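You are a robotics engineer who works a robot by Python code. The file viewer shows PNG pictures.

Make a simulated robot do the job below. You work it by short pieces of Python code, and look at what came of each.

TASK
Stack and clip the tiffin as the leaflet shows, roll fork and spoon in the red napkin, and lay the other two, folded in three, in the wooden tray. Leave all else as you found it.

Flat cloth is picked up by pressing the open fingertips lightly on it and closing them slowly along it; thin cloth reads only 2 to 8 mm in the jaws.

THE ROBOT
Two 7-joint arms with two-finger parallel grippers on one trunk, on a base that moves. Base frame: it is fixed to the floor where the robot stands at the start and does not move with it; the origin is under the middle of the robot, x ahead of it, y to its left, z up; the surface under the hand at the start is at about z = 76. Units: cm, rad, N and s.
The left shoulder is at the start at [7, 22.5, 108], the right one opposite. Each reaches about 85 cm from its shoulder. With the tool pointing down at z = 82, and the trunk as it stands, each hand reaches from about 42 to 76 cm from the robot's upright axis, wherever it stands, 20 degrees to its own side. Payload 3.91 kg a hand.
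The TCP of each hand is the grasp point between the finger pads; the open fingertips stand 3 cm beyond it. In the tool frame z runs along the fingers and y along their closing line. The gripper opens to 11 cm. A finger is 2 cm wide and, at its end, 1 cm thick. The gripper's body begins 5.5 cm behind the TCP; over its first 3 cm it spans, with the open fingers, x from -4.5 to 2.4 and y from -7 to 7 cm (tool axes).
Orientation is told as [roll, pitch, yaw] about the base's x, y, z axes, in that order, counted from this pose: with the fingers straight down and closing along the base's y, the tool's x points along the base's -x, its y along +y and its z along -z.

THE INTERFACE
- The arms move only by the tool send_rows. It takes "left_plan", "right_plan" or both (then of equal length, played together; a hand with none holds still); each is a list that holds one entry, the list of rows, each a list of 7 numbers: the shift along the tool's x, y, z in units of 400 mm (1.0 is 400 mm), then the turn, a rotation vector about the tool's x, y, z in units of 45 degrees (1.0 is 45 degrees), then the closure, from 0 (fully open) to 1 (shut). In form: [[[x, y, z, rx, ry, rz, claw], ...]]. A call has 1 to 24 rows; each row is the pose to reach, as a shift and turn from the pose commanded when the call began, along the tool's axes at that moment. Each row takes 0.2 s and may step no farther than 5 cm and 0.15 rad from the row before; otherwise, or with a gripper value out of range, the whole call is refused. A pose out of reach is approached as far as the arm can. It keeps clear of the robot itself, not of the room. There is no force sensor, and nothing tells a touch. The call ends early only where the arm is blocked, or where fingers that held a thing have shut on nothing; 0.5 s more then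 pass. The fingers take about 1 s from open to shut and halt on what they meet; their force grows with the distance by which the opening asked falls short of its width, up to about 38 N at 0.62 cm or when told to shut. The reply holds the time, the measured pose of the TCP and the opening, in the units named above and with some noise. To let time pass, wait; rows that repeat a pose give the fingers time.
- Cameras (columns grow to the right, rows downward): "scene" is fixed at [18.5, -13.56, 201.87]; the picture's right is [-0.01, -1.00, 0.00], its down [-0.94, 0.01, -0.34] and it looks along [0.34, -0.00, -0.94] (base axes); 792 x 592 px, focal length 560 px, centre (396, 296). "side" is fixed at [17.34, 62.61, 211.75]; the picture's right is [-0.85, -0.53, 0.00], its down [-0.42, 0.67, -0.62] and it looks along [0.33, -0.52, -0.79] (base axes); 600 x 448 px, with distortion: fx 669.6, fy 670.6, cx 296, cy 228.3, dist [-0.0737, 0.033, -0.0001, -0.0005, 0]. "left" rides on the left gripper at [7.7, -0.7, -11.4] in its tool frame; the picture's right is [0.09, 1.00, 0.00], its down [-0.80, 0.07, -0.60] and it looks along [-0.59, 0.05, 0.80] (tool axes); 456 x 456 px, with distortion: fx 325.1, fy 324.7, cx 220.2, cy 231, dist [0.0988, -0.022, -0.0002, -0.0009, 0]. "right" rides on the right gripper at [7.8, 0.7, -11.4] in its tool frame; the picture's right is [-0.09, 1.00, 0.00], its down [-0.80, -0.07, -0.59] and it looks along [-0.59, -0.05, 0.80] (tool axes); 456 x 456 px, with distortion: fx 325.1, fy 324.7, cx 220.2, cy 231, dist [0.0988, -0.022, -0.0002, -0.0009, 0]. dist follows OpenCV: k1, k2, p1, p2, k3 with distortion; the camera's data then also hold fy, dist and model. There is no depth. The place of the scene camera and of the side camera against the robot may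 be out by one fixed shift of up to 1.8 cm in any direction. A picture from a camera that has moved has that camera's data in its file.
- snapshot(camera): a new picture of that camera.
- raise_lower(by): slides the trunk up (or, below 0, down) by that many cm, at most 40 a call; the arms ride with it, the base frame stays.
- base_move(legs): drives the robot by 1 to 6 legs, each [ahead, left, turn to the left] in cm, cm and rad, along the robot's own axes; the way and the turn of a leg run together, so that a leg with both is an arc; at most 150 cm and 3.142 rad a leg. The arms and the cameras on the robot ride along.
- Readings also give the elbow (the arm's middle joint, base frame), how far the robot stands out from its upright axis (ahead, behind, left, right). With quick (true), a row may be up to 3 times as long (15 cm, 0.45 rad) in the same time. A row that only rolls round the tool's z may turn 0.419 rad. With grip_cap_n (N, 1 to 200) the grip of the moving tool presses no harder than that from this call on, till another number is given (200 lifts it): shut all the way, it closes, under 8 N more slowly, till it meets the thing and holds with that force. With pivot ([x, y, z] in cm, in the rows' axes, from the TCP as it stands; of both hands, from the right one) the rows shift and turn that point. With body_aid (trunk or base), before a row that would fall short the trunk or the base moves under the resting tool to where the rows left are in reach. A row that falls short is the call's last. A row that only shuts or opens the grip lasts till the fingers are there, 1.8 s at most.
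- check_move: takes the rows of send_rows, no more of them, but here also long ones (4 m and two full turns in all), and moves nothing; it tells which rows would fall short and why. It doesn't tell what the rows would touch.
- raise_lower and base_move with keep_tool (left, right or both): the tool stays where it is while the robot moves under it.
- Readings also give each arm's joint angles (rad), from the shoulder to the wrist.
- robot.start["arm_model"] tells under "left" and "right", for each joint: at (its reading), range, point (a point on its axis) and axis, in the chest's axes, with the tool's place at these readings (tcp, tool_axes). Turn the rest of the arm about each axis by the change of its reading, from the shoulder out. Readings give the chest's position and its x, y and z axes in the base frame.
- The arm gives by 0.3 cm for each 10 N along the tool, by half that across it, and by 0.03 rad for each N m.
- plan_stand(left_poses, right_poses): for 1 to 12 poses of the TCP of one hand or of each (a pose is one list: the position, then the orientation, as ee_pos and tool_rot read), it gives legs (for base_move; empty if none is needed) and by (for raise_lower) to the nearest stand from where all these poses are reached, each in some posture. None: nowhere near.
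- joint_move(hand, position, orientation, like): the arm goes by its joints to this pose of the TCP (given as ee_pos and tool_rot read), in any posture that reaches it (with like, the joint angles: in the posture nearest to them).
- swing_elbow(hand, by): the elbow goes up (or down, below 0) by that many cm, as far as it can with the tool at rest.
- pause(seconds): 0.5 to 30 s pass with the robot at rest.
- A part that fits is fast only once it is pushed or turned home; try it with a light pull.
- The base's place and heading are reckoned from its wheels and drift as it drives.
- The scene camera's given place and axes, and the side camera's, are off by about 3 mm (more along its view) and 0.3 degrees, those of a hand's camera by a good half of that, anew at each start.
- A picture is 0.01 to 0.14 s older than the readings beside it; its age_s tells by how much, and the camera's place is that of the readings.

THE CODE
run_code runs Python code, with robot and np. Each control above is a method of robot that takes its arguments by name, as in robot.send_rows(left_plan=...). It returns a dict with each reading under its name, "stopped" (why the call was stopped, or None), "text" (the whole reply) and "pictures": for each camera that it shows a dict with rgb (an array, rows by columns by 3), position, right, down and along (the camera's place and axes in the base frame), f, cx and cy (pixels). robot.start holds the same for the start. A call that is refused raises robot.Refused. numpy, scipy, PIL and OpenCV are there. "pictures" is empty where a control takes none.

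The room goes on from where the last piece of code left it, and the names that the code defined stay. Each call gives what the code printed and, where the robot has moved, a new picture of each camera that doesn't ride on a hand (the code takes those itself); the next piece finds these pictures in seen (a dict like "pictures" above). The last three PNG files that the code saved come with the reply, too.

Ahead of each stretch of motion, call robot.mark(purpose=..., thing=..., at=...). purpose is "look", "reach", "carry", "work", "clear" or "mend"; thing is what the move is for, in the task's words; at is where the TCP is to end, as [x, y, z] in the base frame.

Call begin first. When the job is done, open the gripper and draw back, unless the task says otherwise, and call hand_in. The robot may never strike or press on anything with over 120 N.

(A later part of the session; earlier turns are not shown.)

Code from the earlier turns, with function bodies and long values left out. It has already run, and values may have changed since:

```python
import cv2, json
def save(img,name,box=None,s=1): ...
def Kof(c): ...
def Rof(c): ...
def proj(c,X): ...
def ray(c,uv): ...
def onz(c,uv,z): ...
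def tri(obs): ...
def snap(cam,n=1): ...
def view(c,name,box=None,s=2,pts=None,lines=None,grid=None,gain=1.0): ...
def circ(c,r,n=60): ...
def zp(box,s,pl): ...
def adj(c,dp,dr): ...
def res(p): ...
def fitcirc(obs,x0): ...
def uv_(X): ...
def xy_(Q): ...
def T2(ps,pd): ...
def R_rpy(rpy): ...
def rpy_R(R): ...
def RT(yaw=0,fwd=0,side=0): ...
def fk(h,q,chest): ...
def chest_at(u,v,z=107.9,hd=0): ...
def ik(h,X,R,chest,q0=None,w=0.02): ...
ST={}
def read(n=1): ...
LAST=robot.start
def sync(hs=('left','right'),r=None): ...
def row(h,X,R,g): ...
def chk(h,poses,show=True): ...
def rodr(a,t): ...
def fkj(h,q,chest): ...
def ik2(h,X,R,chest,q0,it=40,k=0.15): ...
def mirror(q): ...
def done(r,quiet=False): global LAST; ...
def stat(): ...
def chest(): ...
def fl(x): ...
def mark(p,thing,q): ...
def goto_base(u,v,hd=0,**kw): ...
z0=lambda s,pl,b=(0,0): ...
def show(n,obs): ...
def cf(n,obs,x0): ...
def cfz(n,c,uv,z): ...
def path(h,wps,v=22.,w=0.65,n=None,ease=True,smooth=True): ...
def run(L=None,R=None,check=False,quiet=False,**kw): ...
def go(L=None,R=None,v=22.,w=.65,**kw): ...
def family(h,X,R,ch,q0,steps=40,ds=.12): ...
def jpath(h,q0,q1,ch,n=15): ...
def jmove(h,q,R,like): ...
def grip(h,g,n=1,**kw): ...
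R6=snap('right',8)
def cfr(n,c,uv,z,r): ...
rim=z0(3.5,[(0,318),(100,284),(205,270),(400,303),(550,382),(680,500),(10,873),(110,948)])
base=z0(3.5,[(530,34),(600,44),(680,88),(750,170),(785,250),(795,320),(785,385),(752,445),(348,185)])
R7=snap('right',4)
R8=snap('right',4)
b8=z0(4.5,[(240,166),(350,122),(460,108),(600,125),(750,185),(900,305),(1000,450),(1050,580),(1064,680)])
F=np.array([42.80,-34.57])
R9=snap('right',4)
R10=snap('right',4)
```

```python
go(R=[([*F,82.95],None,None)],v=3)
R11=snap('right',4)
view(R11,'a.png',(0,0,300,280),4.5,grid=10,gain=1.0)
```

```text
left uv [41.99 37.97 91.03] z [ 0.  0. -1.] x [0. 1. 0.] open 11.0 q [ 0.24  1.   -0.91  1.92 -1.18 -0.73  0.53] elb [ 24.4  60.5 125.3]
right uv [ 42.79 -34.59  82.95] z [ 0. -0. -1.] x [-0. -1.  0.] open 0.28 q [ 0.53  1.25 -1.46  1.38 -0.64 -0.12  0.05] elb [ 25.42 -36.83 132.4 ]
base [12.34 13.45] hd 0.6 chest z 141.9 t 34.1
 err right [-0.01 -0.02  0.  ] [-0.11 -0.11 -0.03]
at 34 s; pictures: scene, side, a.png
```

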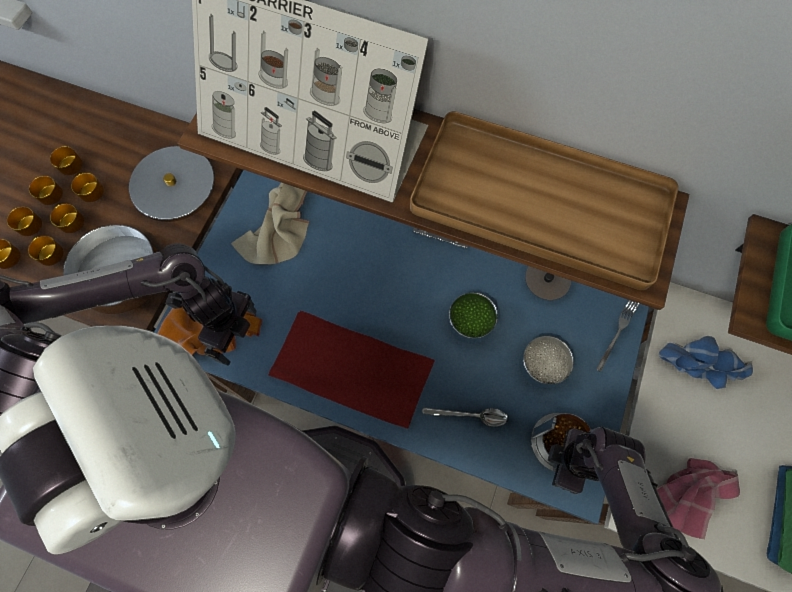

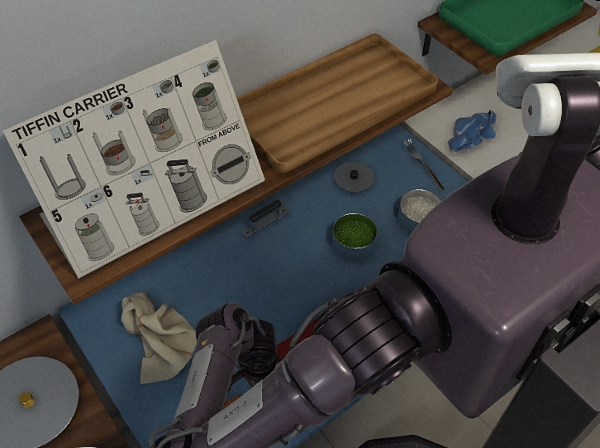

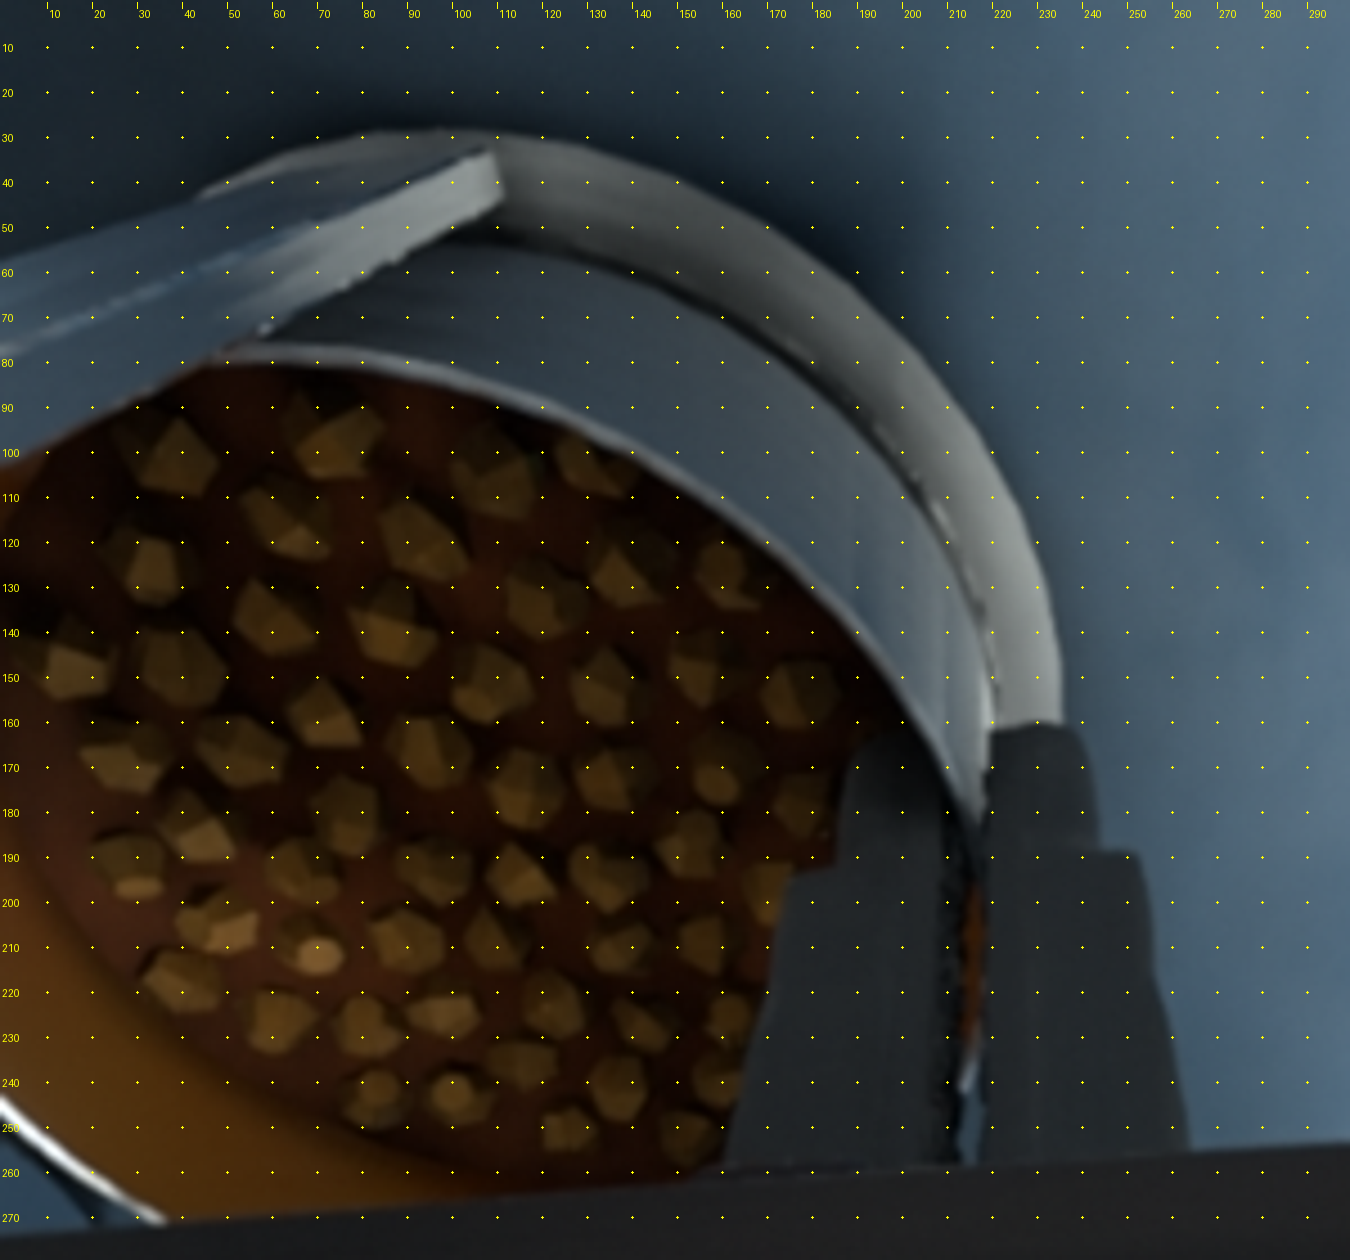

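```python
go(R=[([*F,82.4],None,None)],v=3,quiet=True)
mark('clear','tiffin bowl with chickpeas',[*F,96])
grip('right',2.4,quiet=True)
C=np.array([63.75,-26.1]); a=np.radians(-20); G=np.array([C[0]-5.52*np.cos(a),C[1]-5.52*np.sin(a),82.2])
go(R=[([*F,91],None,2.6)],v=18,quiet=True)
R12=snap('right',4)
mark('reach','tiffin bowl with rice',G)
wp=[([44,-34.3,96.5],None,None),([53,-28.5,97],RT(75),None),(G+[-.2,-.1,10],RT(70),None),(G+[0,0,5],RT(70),None)]
go(R=wp,v=20)
R13=snap('right',4)
view(R12,'a.png',(0,0,456,280),3,grid=20,gain=1.1,lines=[xy_(circ([48.45,-34.55,81.2],5.6))])
view(R13,'b.png',(0,0,456,280),3,grid=20,gain=1.1,lines=[xy_(circ([*C,80.85],5.6))])
```

```text
left uv [41.99 38.02 91.01] z [ 0.  0. -1.] x [0. 1. 0.] open 11.0 q [ 0.24  1.   -0.91  1.93 -1.18 -0.73  0.53] elb [ 24.36  60.59 125.2 ]
right uv [ 58.57 -24.18  87.19] z [ 0. -0. -1.] x [-0.34 -0.94  0.  ] open 2.68 q [ 0.81  0.9  -1.34  1.16 -1.03 -0.26  0.49] elb [ 34.47 -31.1  128.3 ]
base [12.34 13.45] hd 0.6 chest z 141.81 t 39.8
 err right [ 0.01  0.03 -0.01] [-0.04 -0.11  0.15]
at 40 s; pictures: scene, side, a.png, b.png
```

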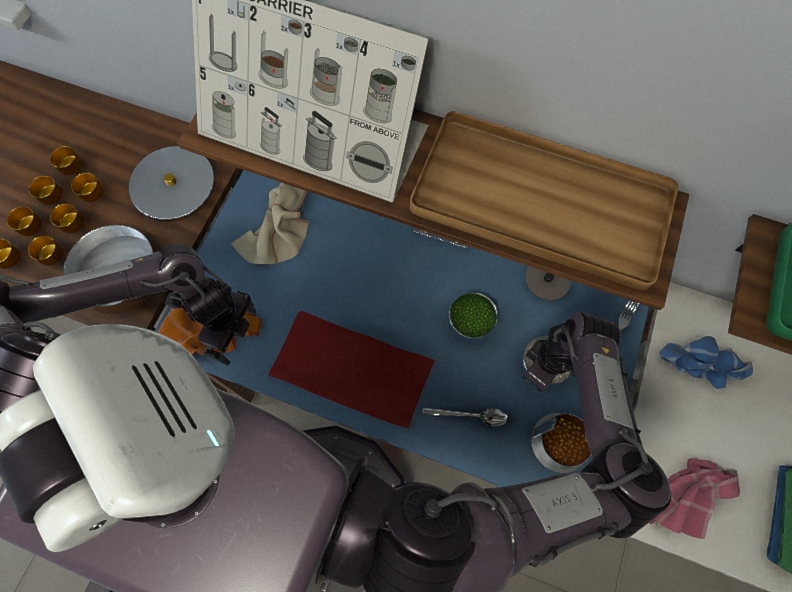

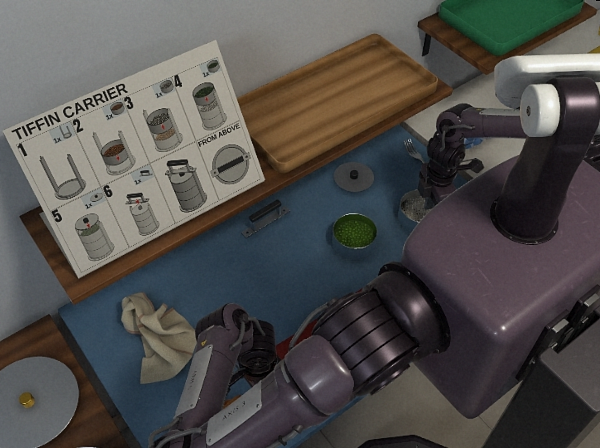

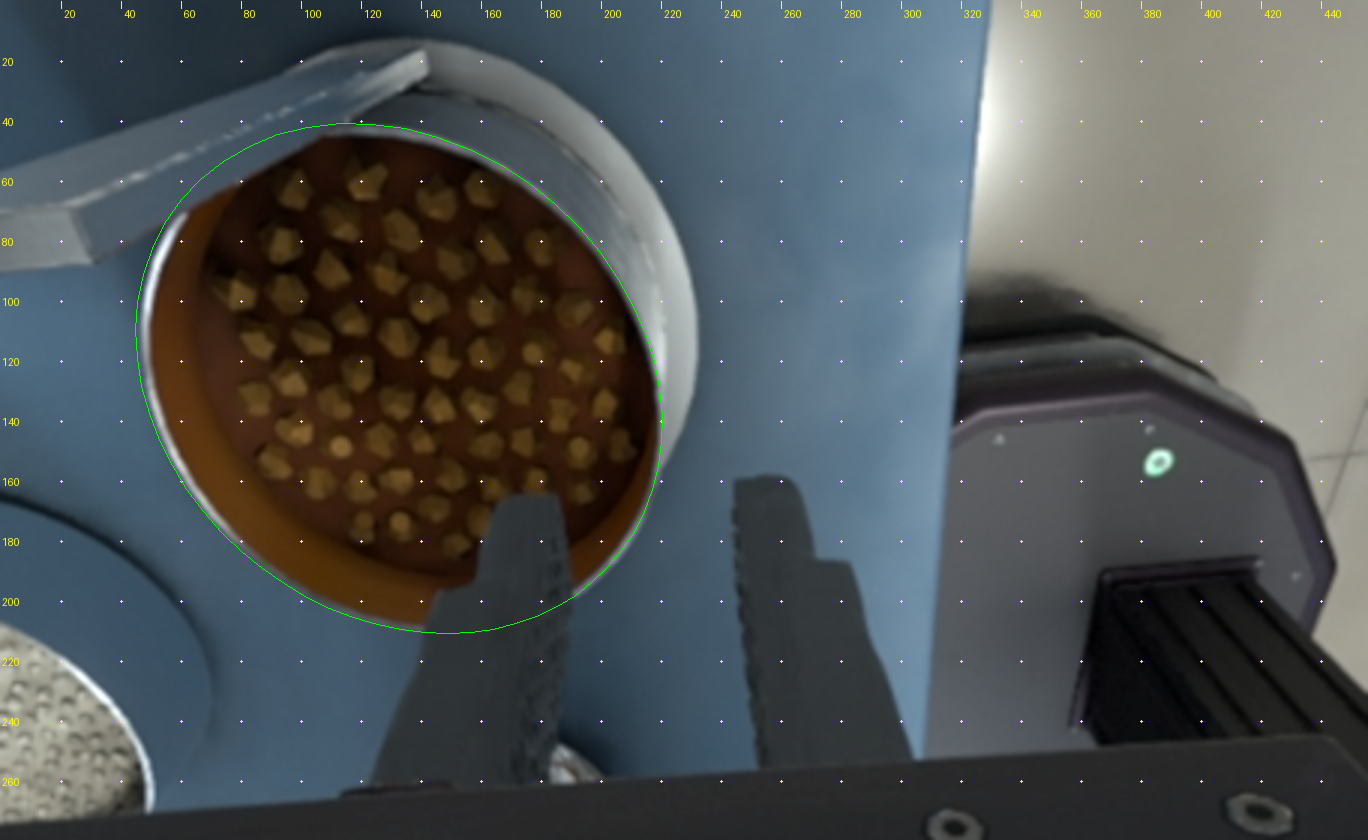

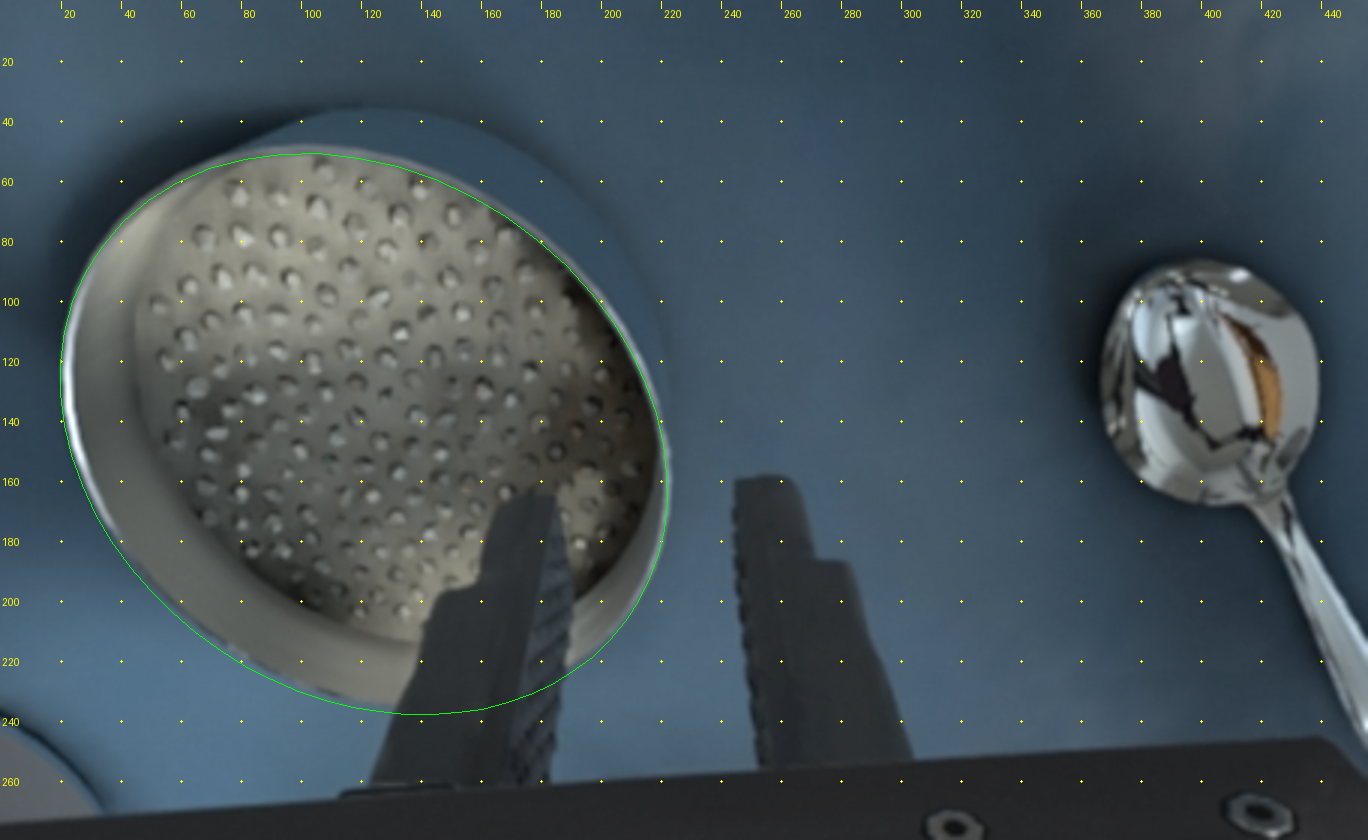

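```python
C=np.array([63.67,-26.21]); G=np.array([C[0]-5.58*np.cos(a),C[1]-5.58*np.sin(a),82.15])
go(R=[(G,None,None)],v=12,quiet=True)
grip('right',0)
mark('carry','tiffin bowl with rice',[*F,87.1])
go(R=[(G+[0,0,5],None,None),([57,-25.6,96],RT(74),None),([51.5,-29.5,100.4],RT(83),None),([*F,100.3],RT(90),None)],v=18)
R14=snap('right',6)
def ovl(c1,c2,name,box=(0,0,300,280),s=4.5):
    g1=cv2.cvtColor(c1['rgb'],cv2.COLOR_RGB2GRAY); g2=cv2.cvtColor(c2['rgb'],cv2.COLOR_RGB2GRAY)
    save(np.dstack([g1,g2,g2]),name,box,s)
view(R14,'a.png',(0,0,300,280),4.5,grid=10,lines=[proj_ for proj_ in [np.array([R14['position']+ (r*10) for r in ray(R14,rim)])]])
ovl(R6,R14,'b.png')
```

```text
left uv [42.   38.02 91.01] z [ 0.  0. -1.] x [0. 1. 0.] open 11.0 q [ 0.24  1.   -0.91  1.93 -1.18 -0.73  0.53] elb [ 24.36  60.59 125.2 ]
right uv [ 58.36 -24.3   82.17] z [ 0.  0. -1.] x [-0.34 -0.94  0.  ] open 0.33 q [ 0.77  0.79 -1.37  0.96 -0.92 -0.21  0.4 ] elb [ 35.46 -28.68 125.8 ]
base [12.34 13.45] hd 0.5 chest z 141.81 t 41.9
 err right [-0.07 -0.    0.02] [0.   0.   0.15]
left uv [42.02 37.96 91.02] z [ 0.  0. -1.] x [0. 1. 0.] open 11.0 q [ 0.24  1.   -0.91  1.92 -1.18 -0.73  0.53] elb [ 24.49  60.54 125.3 ]
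right uv [ 42.75 -34.62 100.33] z [-0. -0. -1.] x [-0. -1.  0.] open 0.33 q [ 0.74  1.66 -1.33  1.86 -0.98 -0.1   0.19] elb [ 19.28 -38.97 142.9 ]
base [12.34 13.45] hd 0.6 chest z 141.93 t 44.4
 err right [-0.05 -0.05  0.03] [-0.11  0.23 -0.14]
at 44 s; pictures: scene, side, a.png, b.png
```

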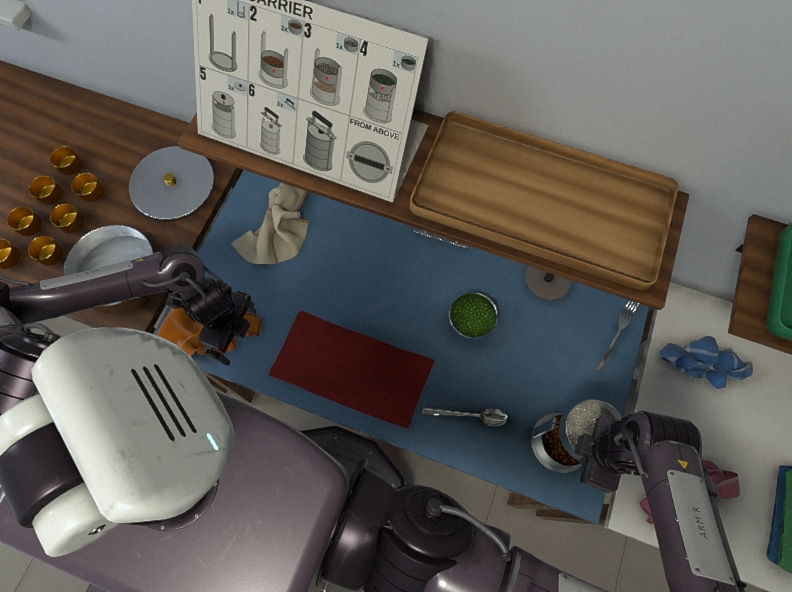

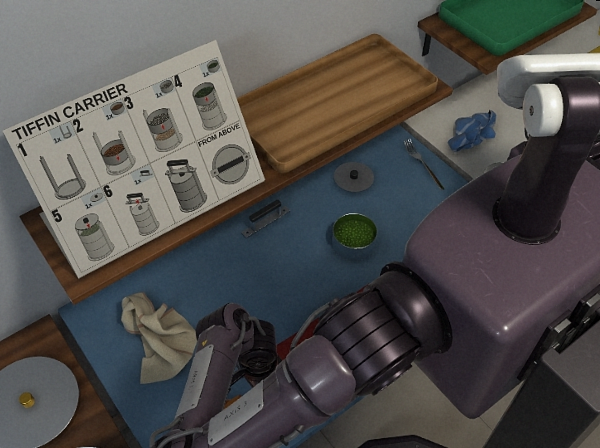

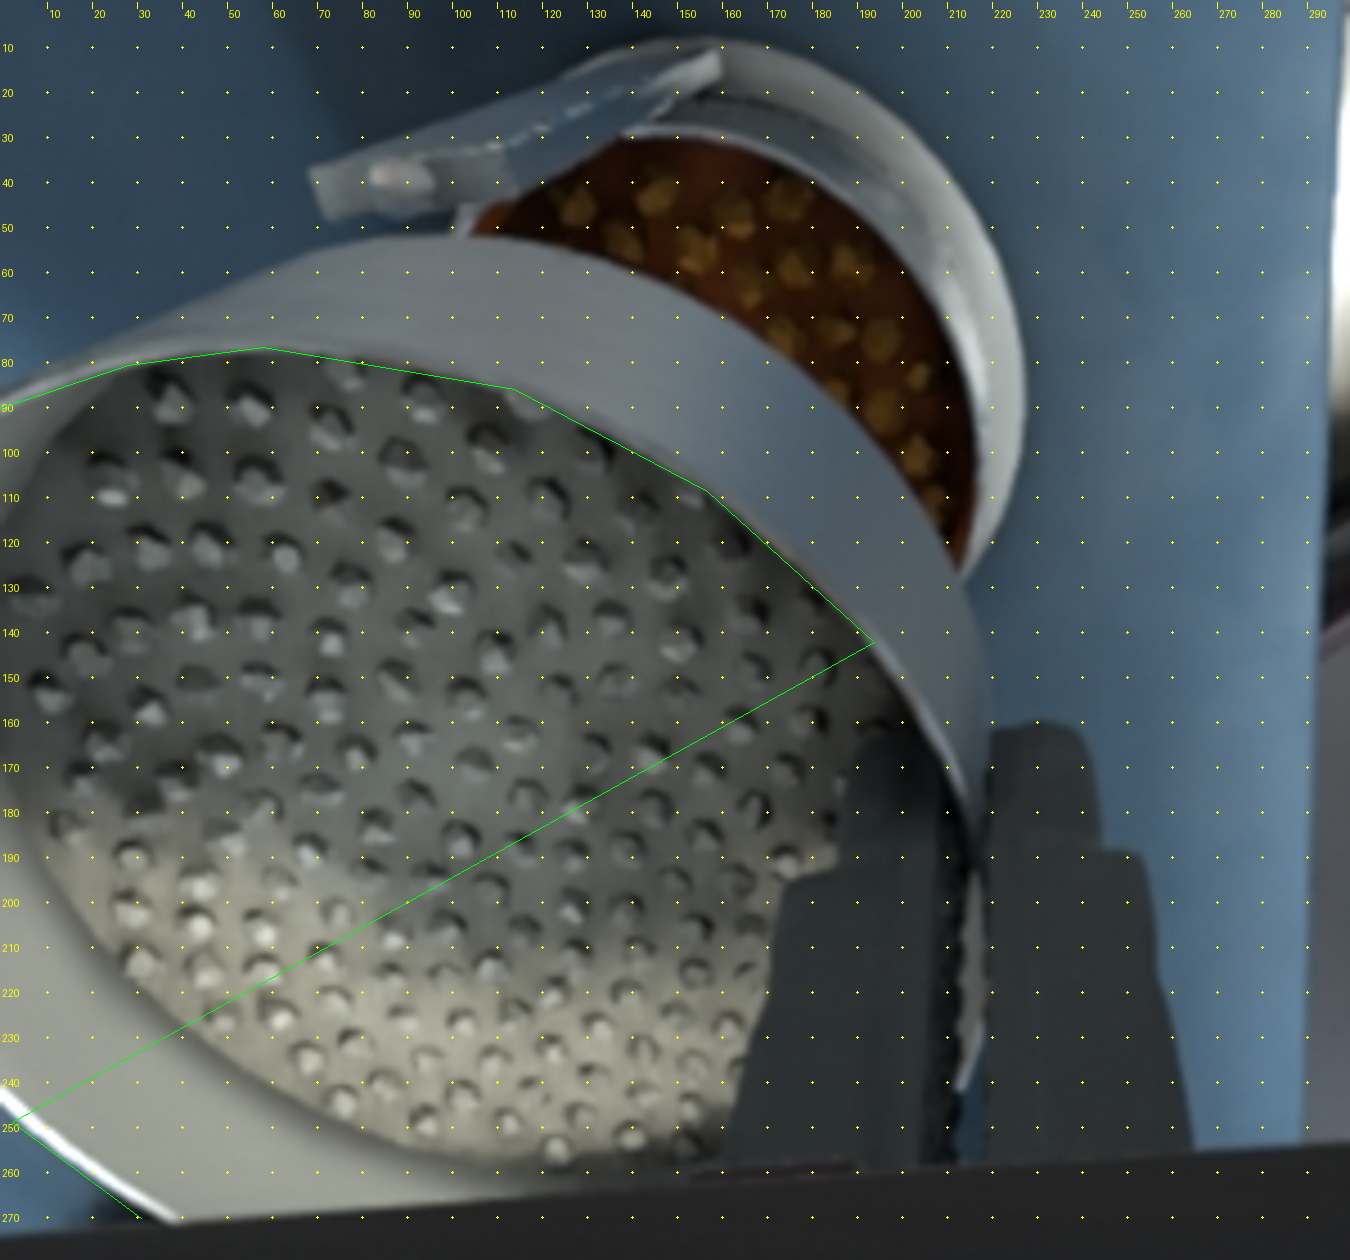

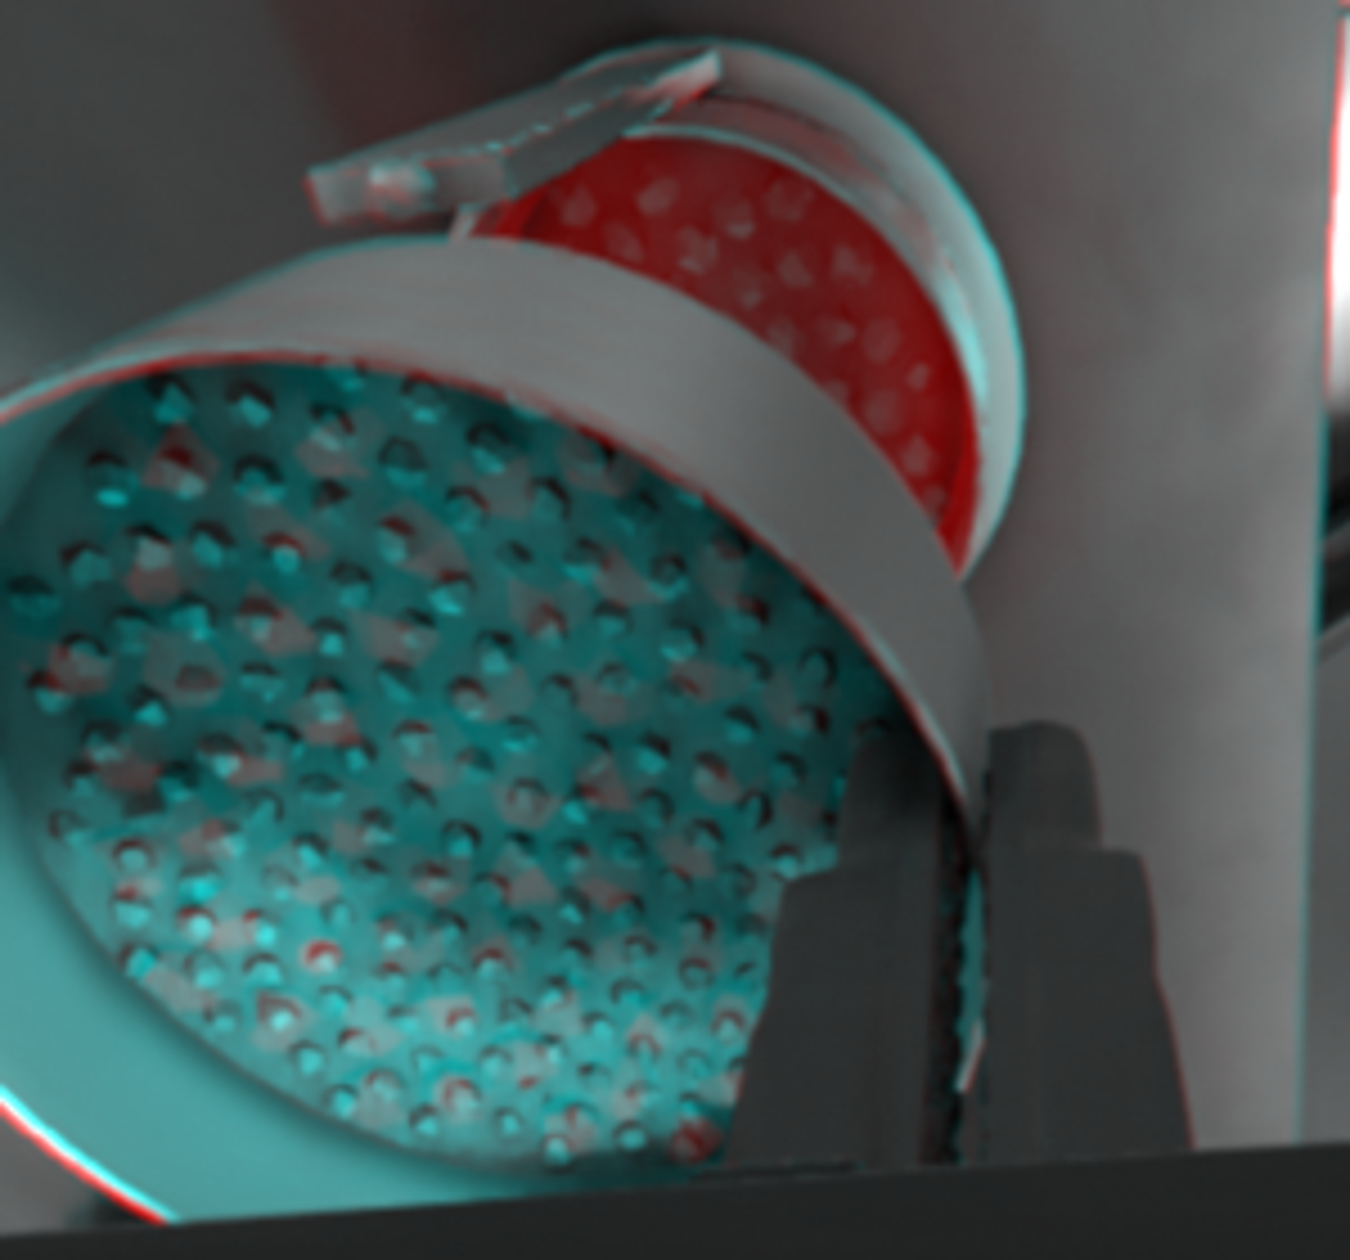

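```python
print(uv_(R6['position']),uv_(R14['position']),uv_(R9['position']))
F2=np.array([42.83,-34.45])
go(R=[([*F2,99.7],None,None),([*F2,96.5],None,None)],v=7,quiet=True)
R15=snap('right',4)
ovl(R7,R15,'a.png')
e=uv_(np.array(LAST['right_ee_pos'])-ST['right']['p']); print(e)
if abs(e[2])<.15:
    go(R=[([*F2,87.9],None,None)],v=10)
    R16=snap('right',4); view(R16,'b.png',(0,0,300,280),4.5,grid=10)
```

```text
[ 41.83 -42.43 112.08] [ 42.08 -42.32 111.88] [ 42.05 -42.28  94.08]
[-0.02 -0.1   0.  ]
left uv [42.   37.97 91.02] z [ 0.  0. -1.] x [0. 1. 0.] open 11.0 q [ 0.24  1.   -0.91  1.92 -1.17 -0.73  0.53] elb [ 24.4  60.5 125.3]
right uv [ 42.81 -34.51  87.89] z [-0.01 -0.   -1.  ] x [-0. -1.  0.] open 0.33 q [ 0.58  1.38 -1.43  1.54 -0.73 -0.14  0.1 ] elb [ 23.96 -38.03 135.8 ]
base [12.34 13.45] hd 0.5 chest z 141.93 t 47.6
 err right [-0.02 -0.06 -0.01] [-0.11  0.29 -0.26]
at 48 s; pictures: scene, side, a.png, b.png
```

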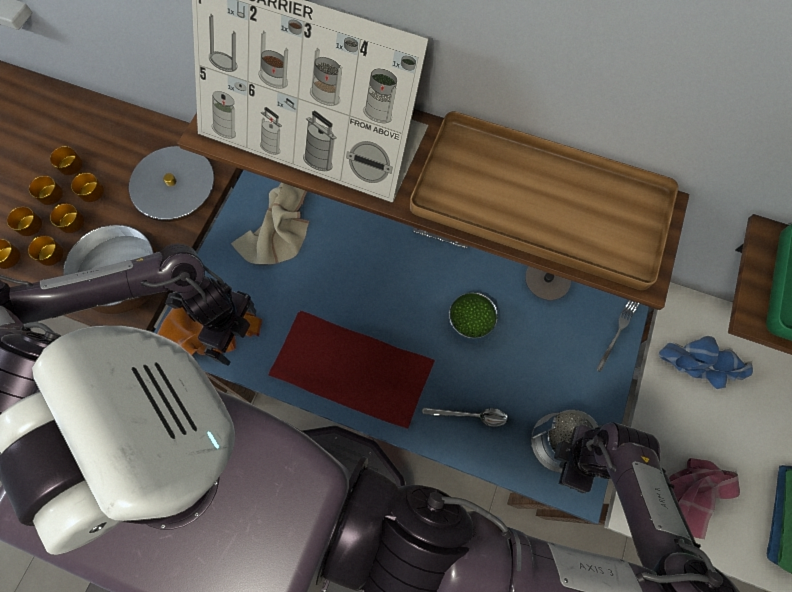

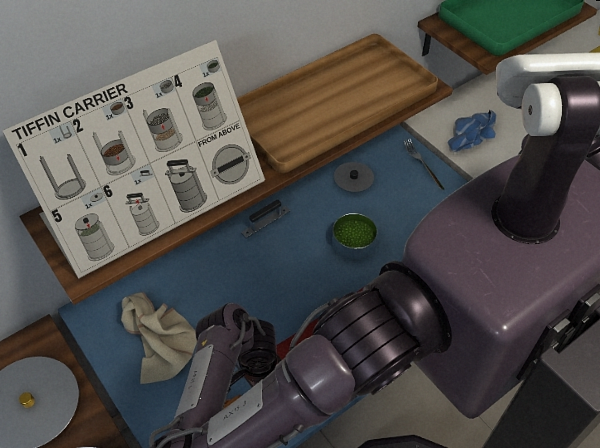

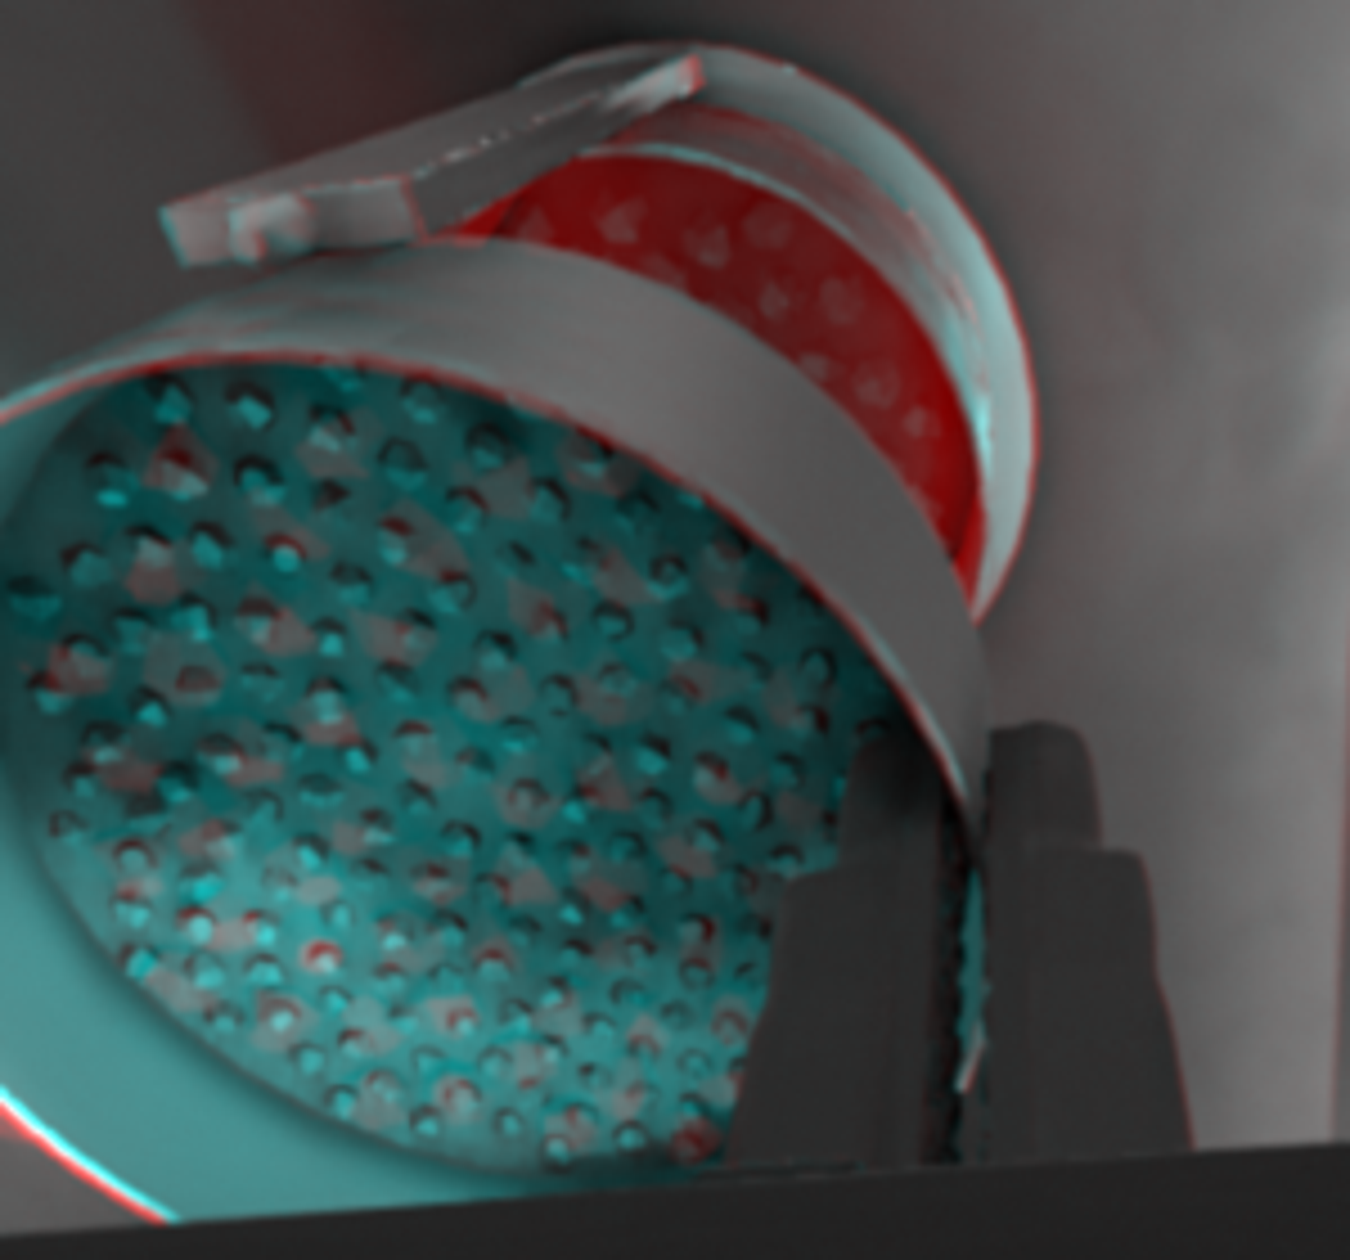

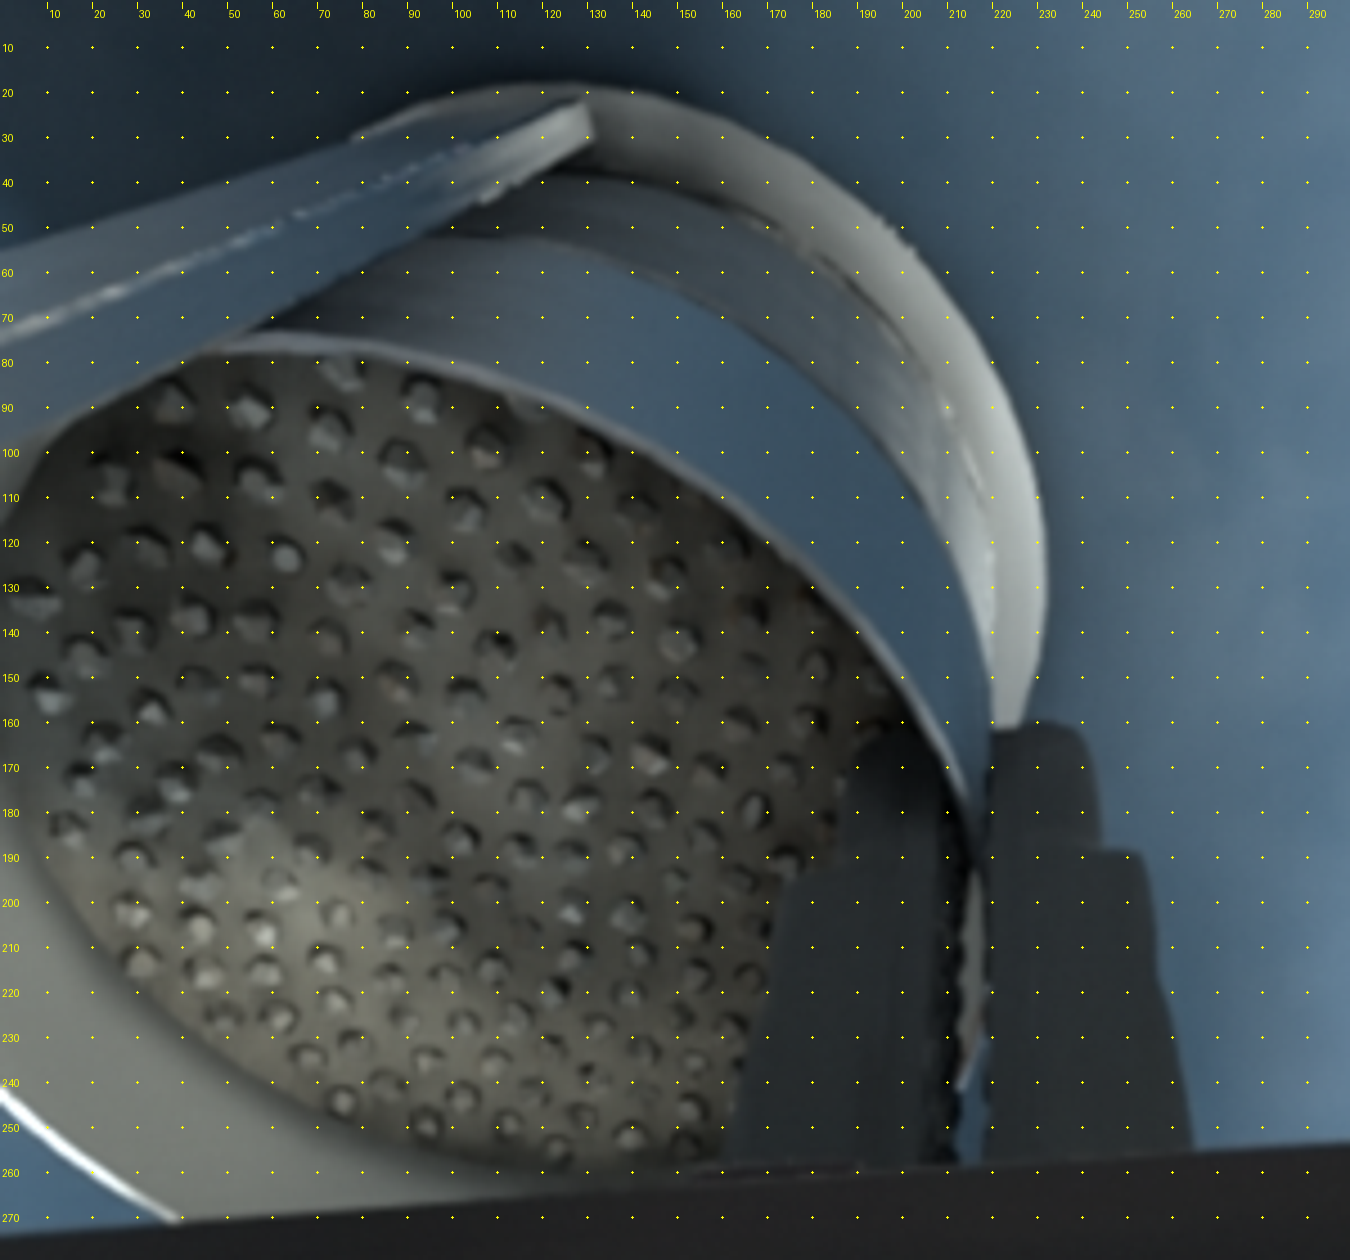

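```python
F2=np.array([42.83,-34.37])
go(R=[([*F2,87.6],None,None),([*F2,86.75],None,None)],v=2.5)
R17=snap('right',4); view(R17,'b.png',(0,0,300,280),4.5,grid=10)
```

```text
left uv [41.93 38.05 91.01] z [ 0.  0. -1.] x [0. 1. 0.] open 11.0 q [ 0.24  1.   -0.91  1.92 -1.17 -0.73  0.53] elb [ 24.4  60.5 125.3]
right uv [ 42.92 -34.33  87.16] z [ 0. -0. -1.] x [-0. -1.  0.] open 0.33 q [ 0.57  1.36 -1.44  1.52 -0.71 -0.14  0.09] elb [ 24.2  -37.83 135.3 ]
base [12.34 13.45] hd 0.5 chest z 141.96 t 48.7
 err right [0.09 0.04 0.41] [-0.11 -0.11 -0.26]
at 49 s; pictures: scene, side, b.png
```

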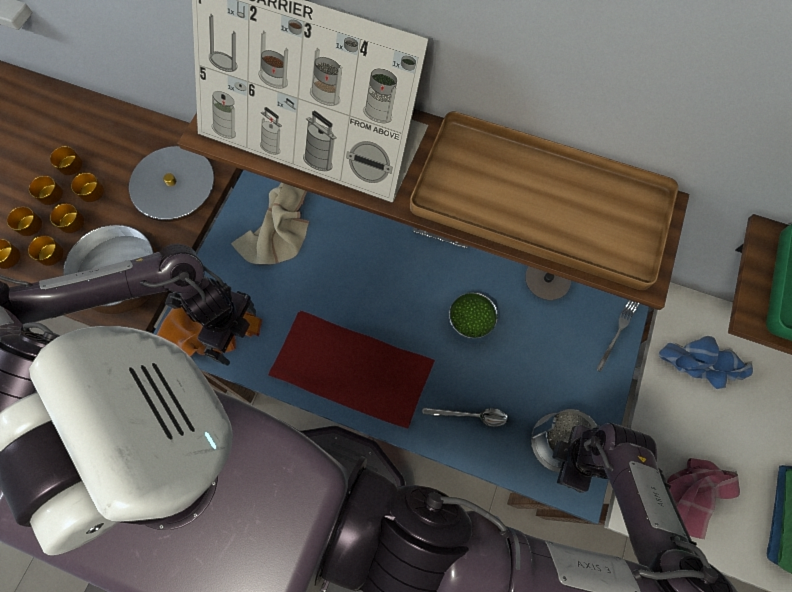

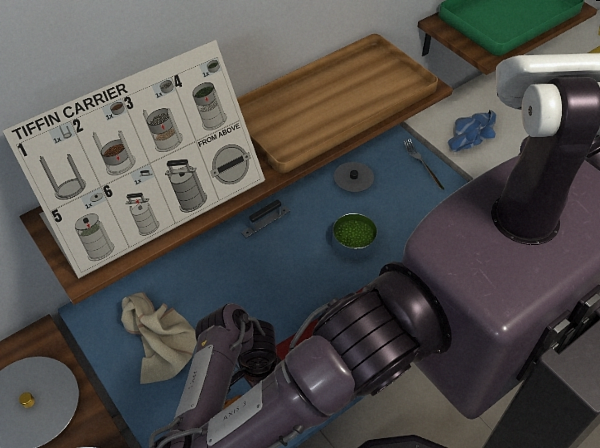

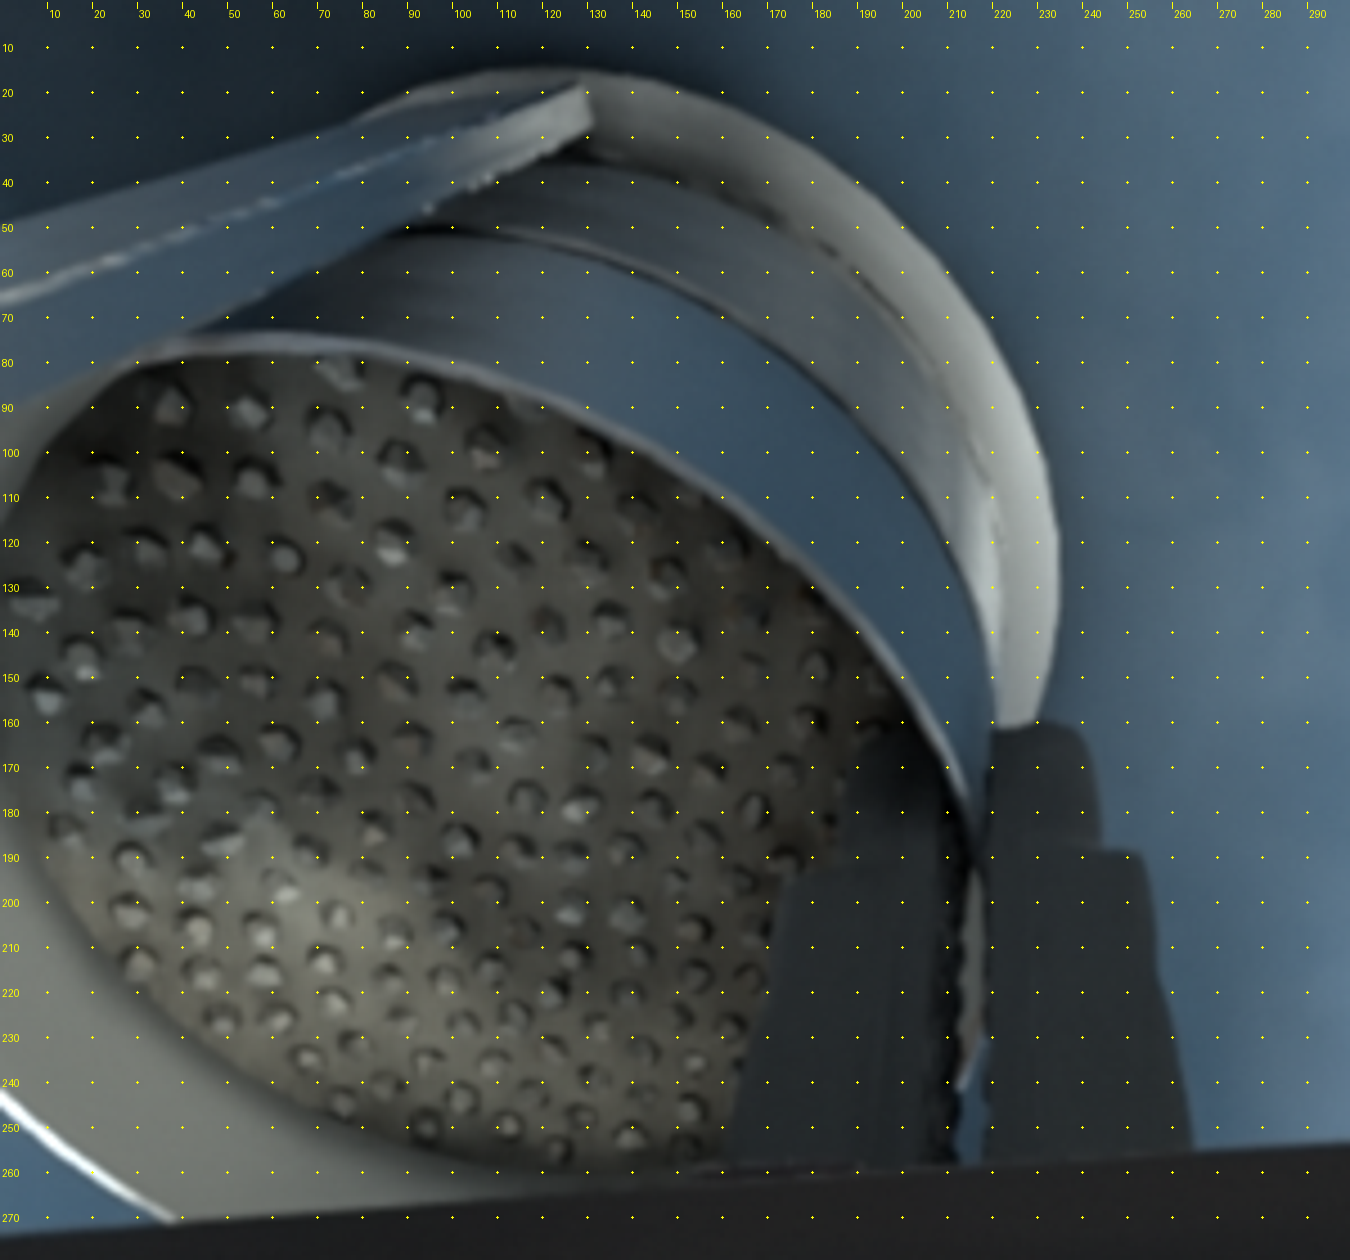

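```python
mark('clear','tiffin bowl with rice',[*F2,97])
run(None,[(xy_([*F2,87.1]),ST['right']['R'],0)],quiet=True)
grip('right',2.5,quiet=True)
C=np.array([67.45,-7.1]); a=np.radians(0); G=np.array([C[0]-5.58*np.cos(a),C[1]-5.58*np.sin(a),82.15])
go(R=[([*F2,96],None,2.6)],v=18,quiet=True)
R18=snap('right',4)
mark('reach','tiffin bowl with peas',G)
go(R=[([45,-31,98],None,None),([55,-16,96],None,None),(G+[-.5,-.7,7.5],RT(90),None),(G+[0,0,5],None,None)],v=22)
R19=snap('right',4)
view(R18,'a.png',(0,0,456,280),3,grid=20,gain=1.1,lines=[xy_(circ([48.45,-34.52,85.85],5.6))])
view(R19,'b.png',(0,0,456,280),3,grid=20,gain=1.1,lines=[xy_(circ([*C,80.85],5.6))])
```

```text
left uv [41.96 38.08 91.  ] z [ 0.  0. -1.] x [0. 1. 0.] open 11.0 q [ 0.24  1.   -0.91  1.93 -1.17 -0.73  0.53] elb [ 24.36  60.59 125.4 ]
right uv [61.88 -6.99 87.24] z [-0. -0. -1.] x [-0. -1.  0.] open 2.53 q [ 0.9   0.55 -1.4   1.1  -1.11 -0.4   0.42] elb [ 40.48 -22.78 125.7 ]
base [12.34 13.45] hd 0.5 chest z 141.94 t 53.9
 err right [0.01 0.11 0.09] [-0.11  0.11 -0.26]
at 54 s; pictures: scene, side, a.png, b.png
```

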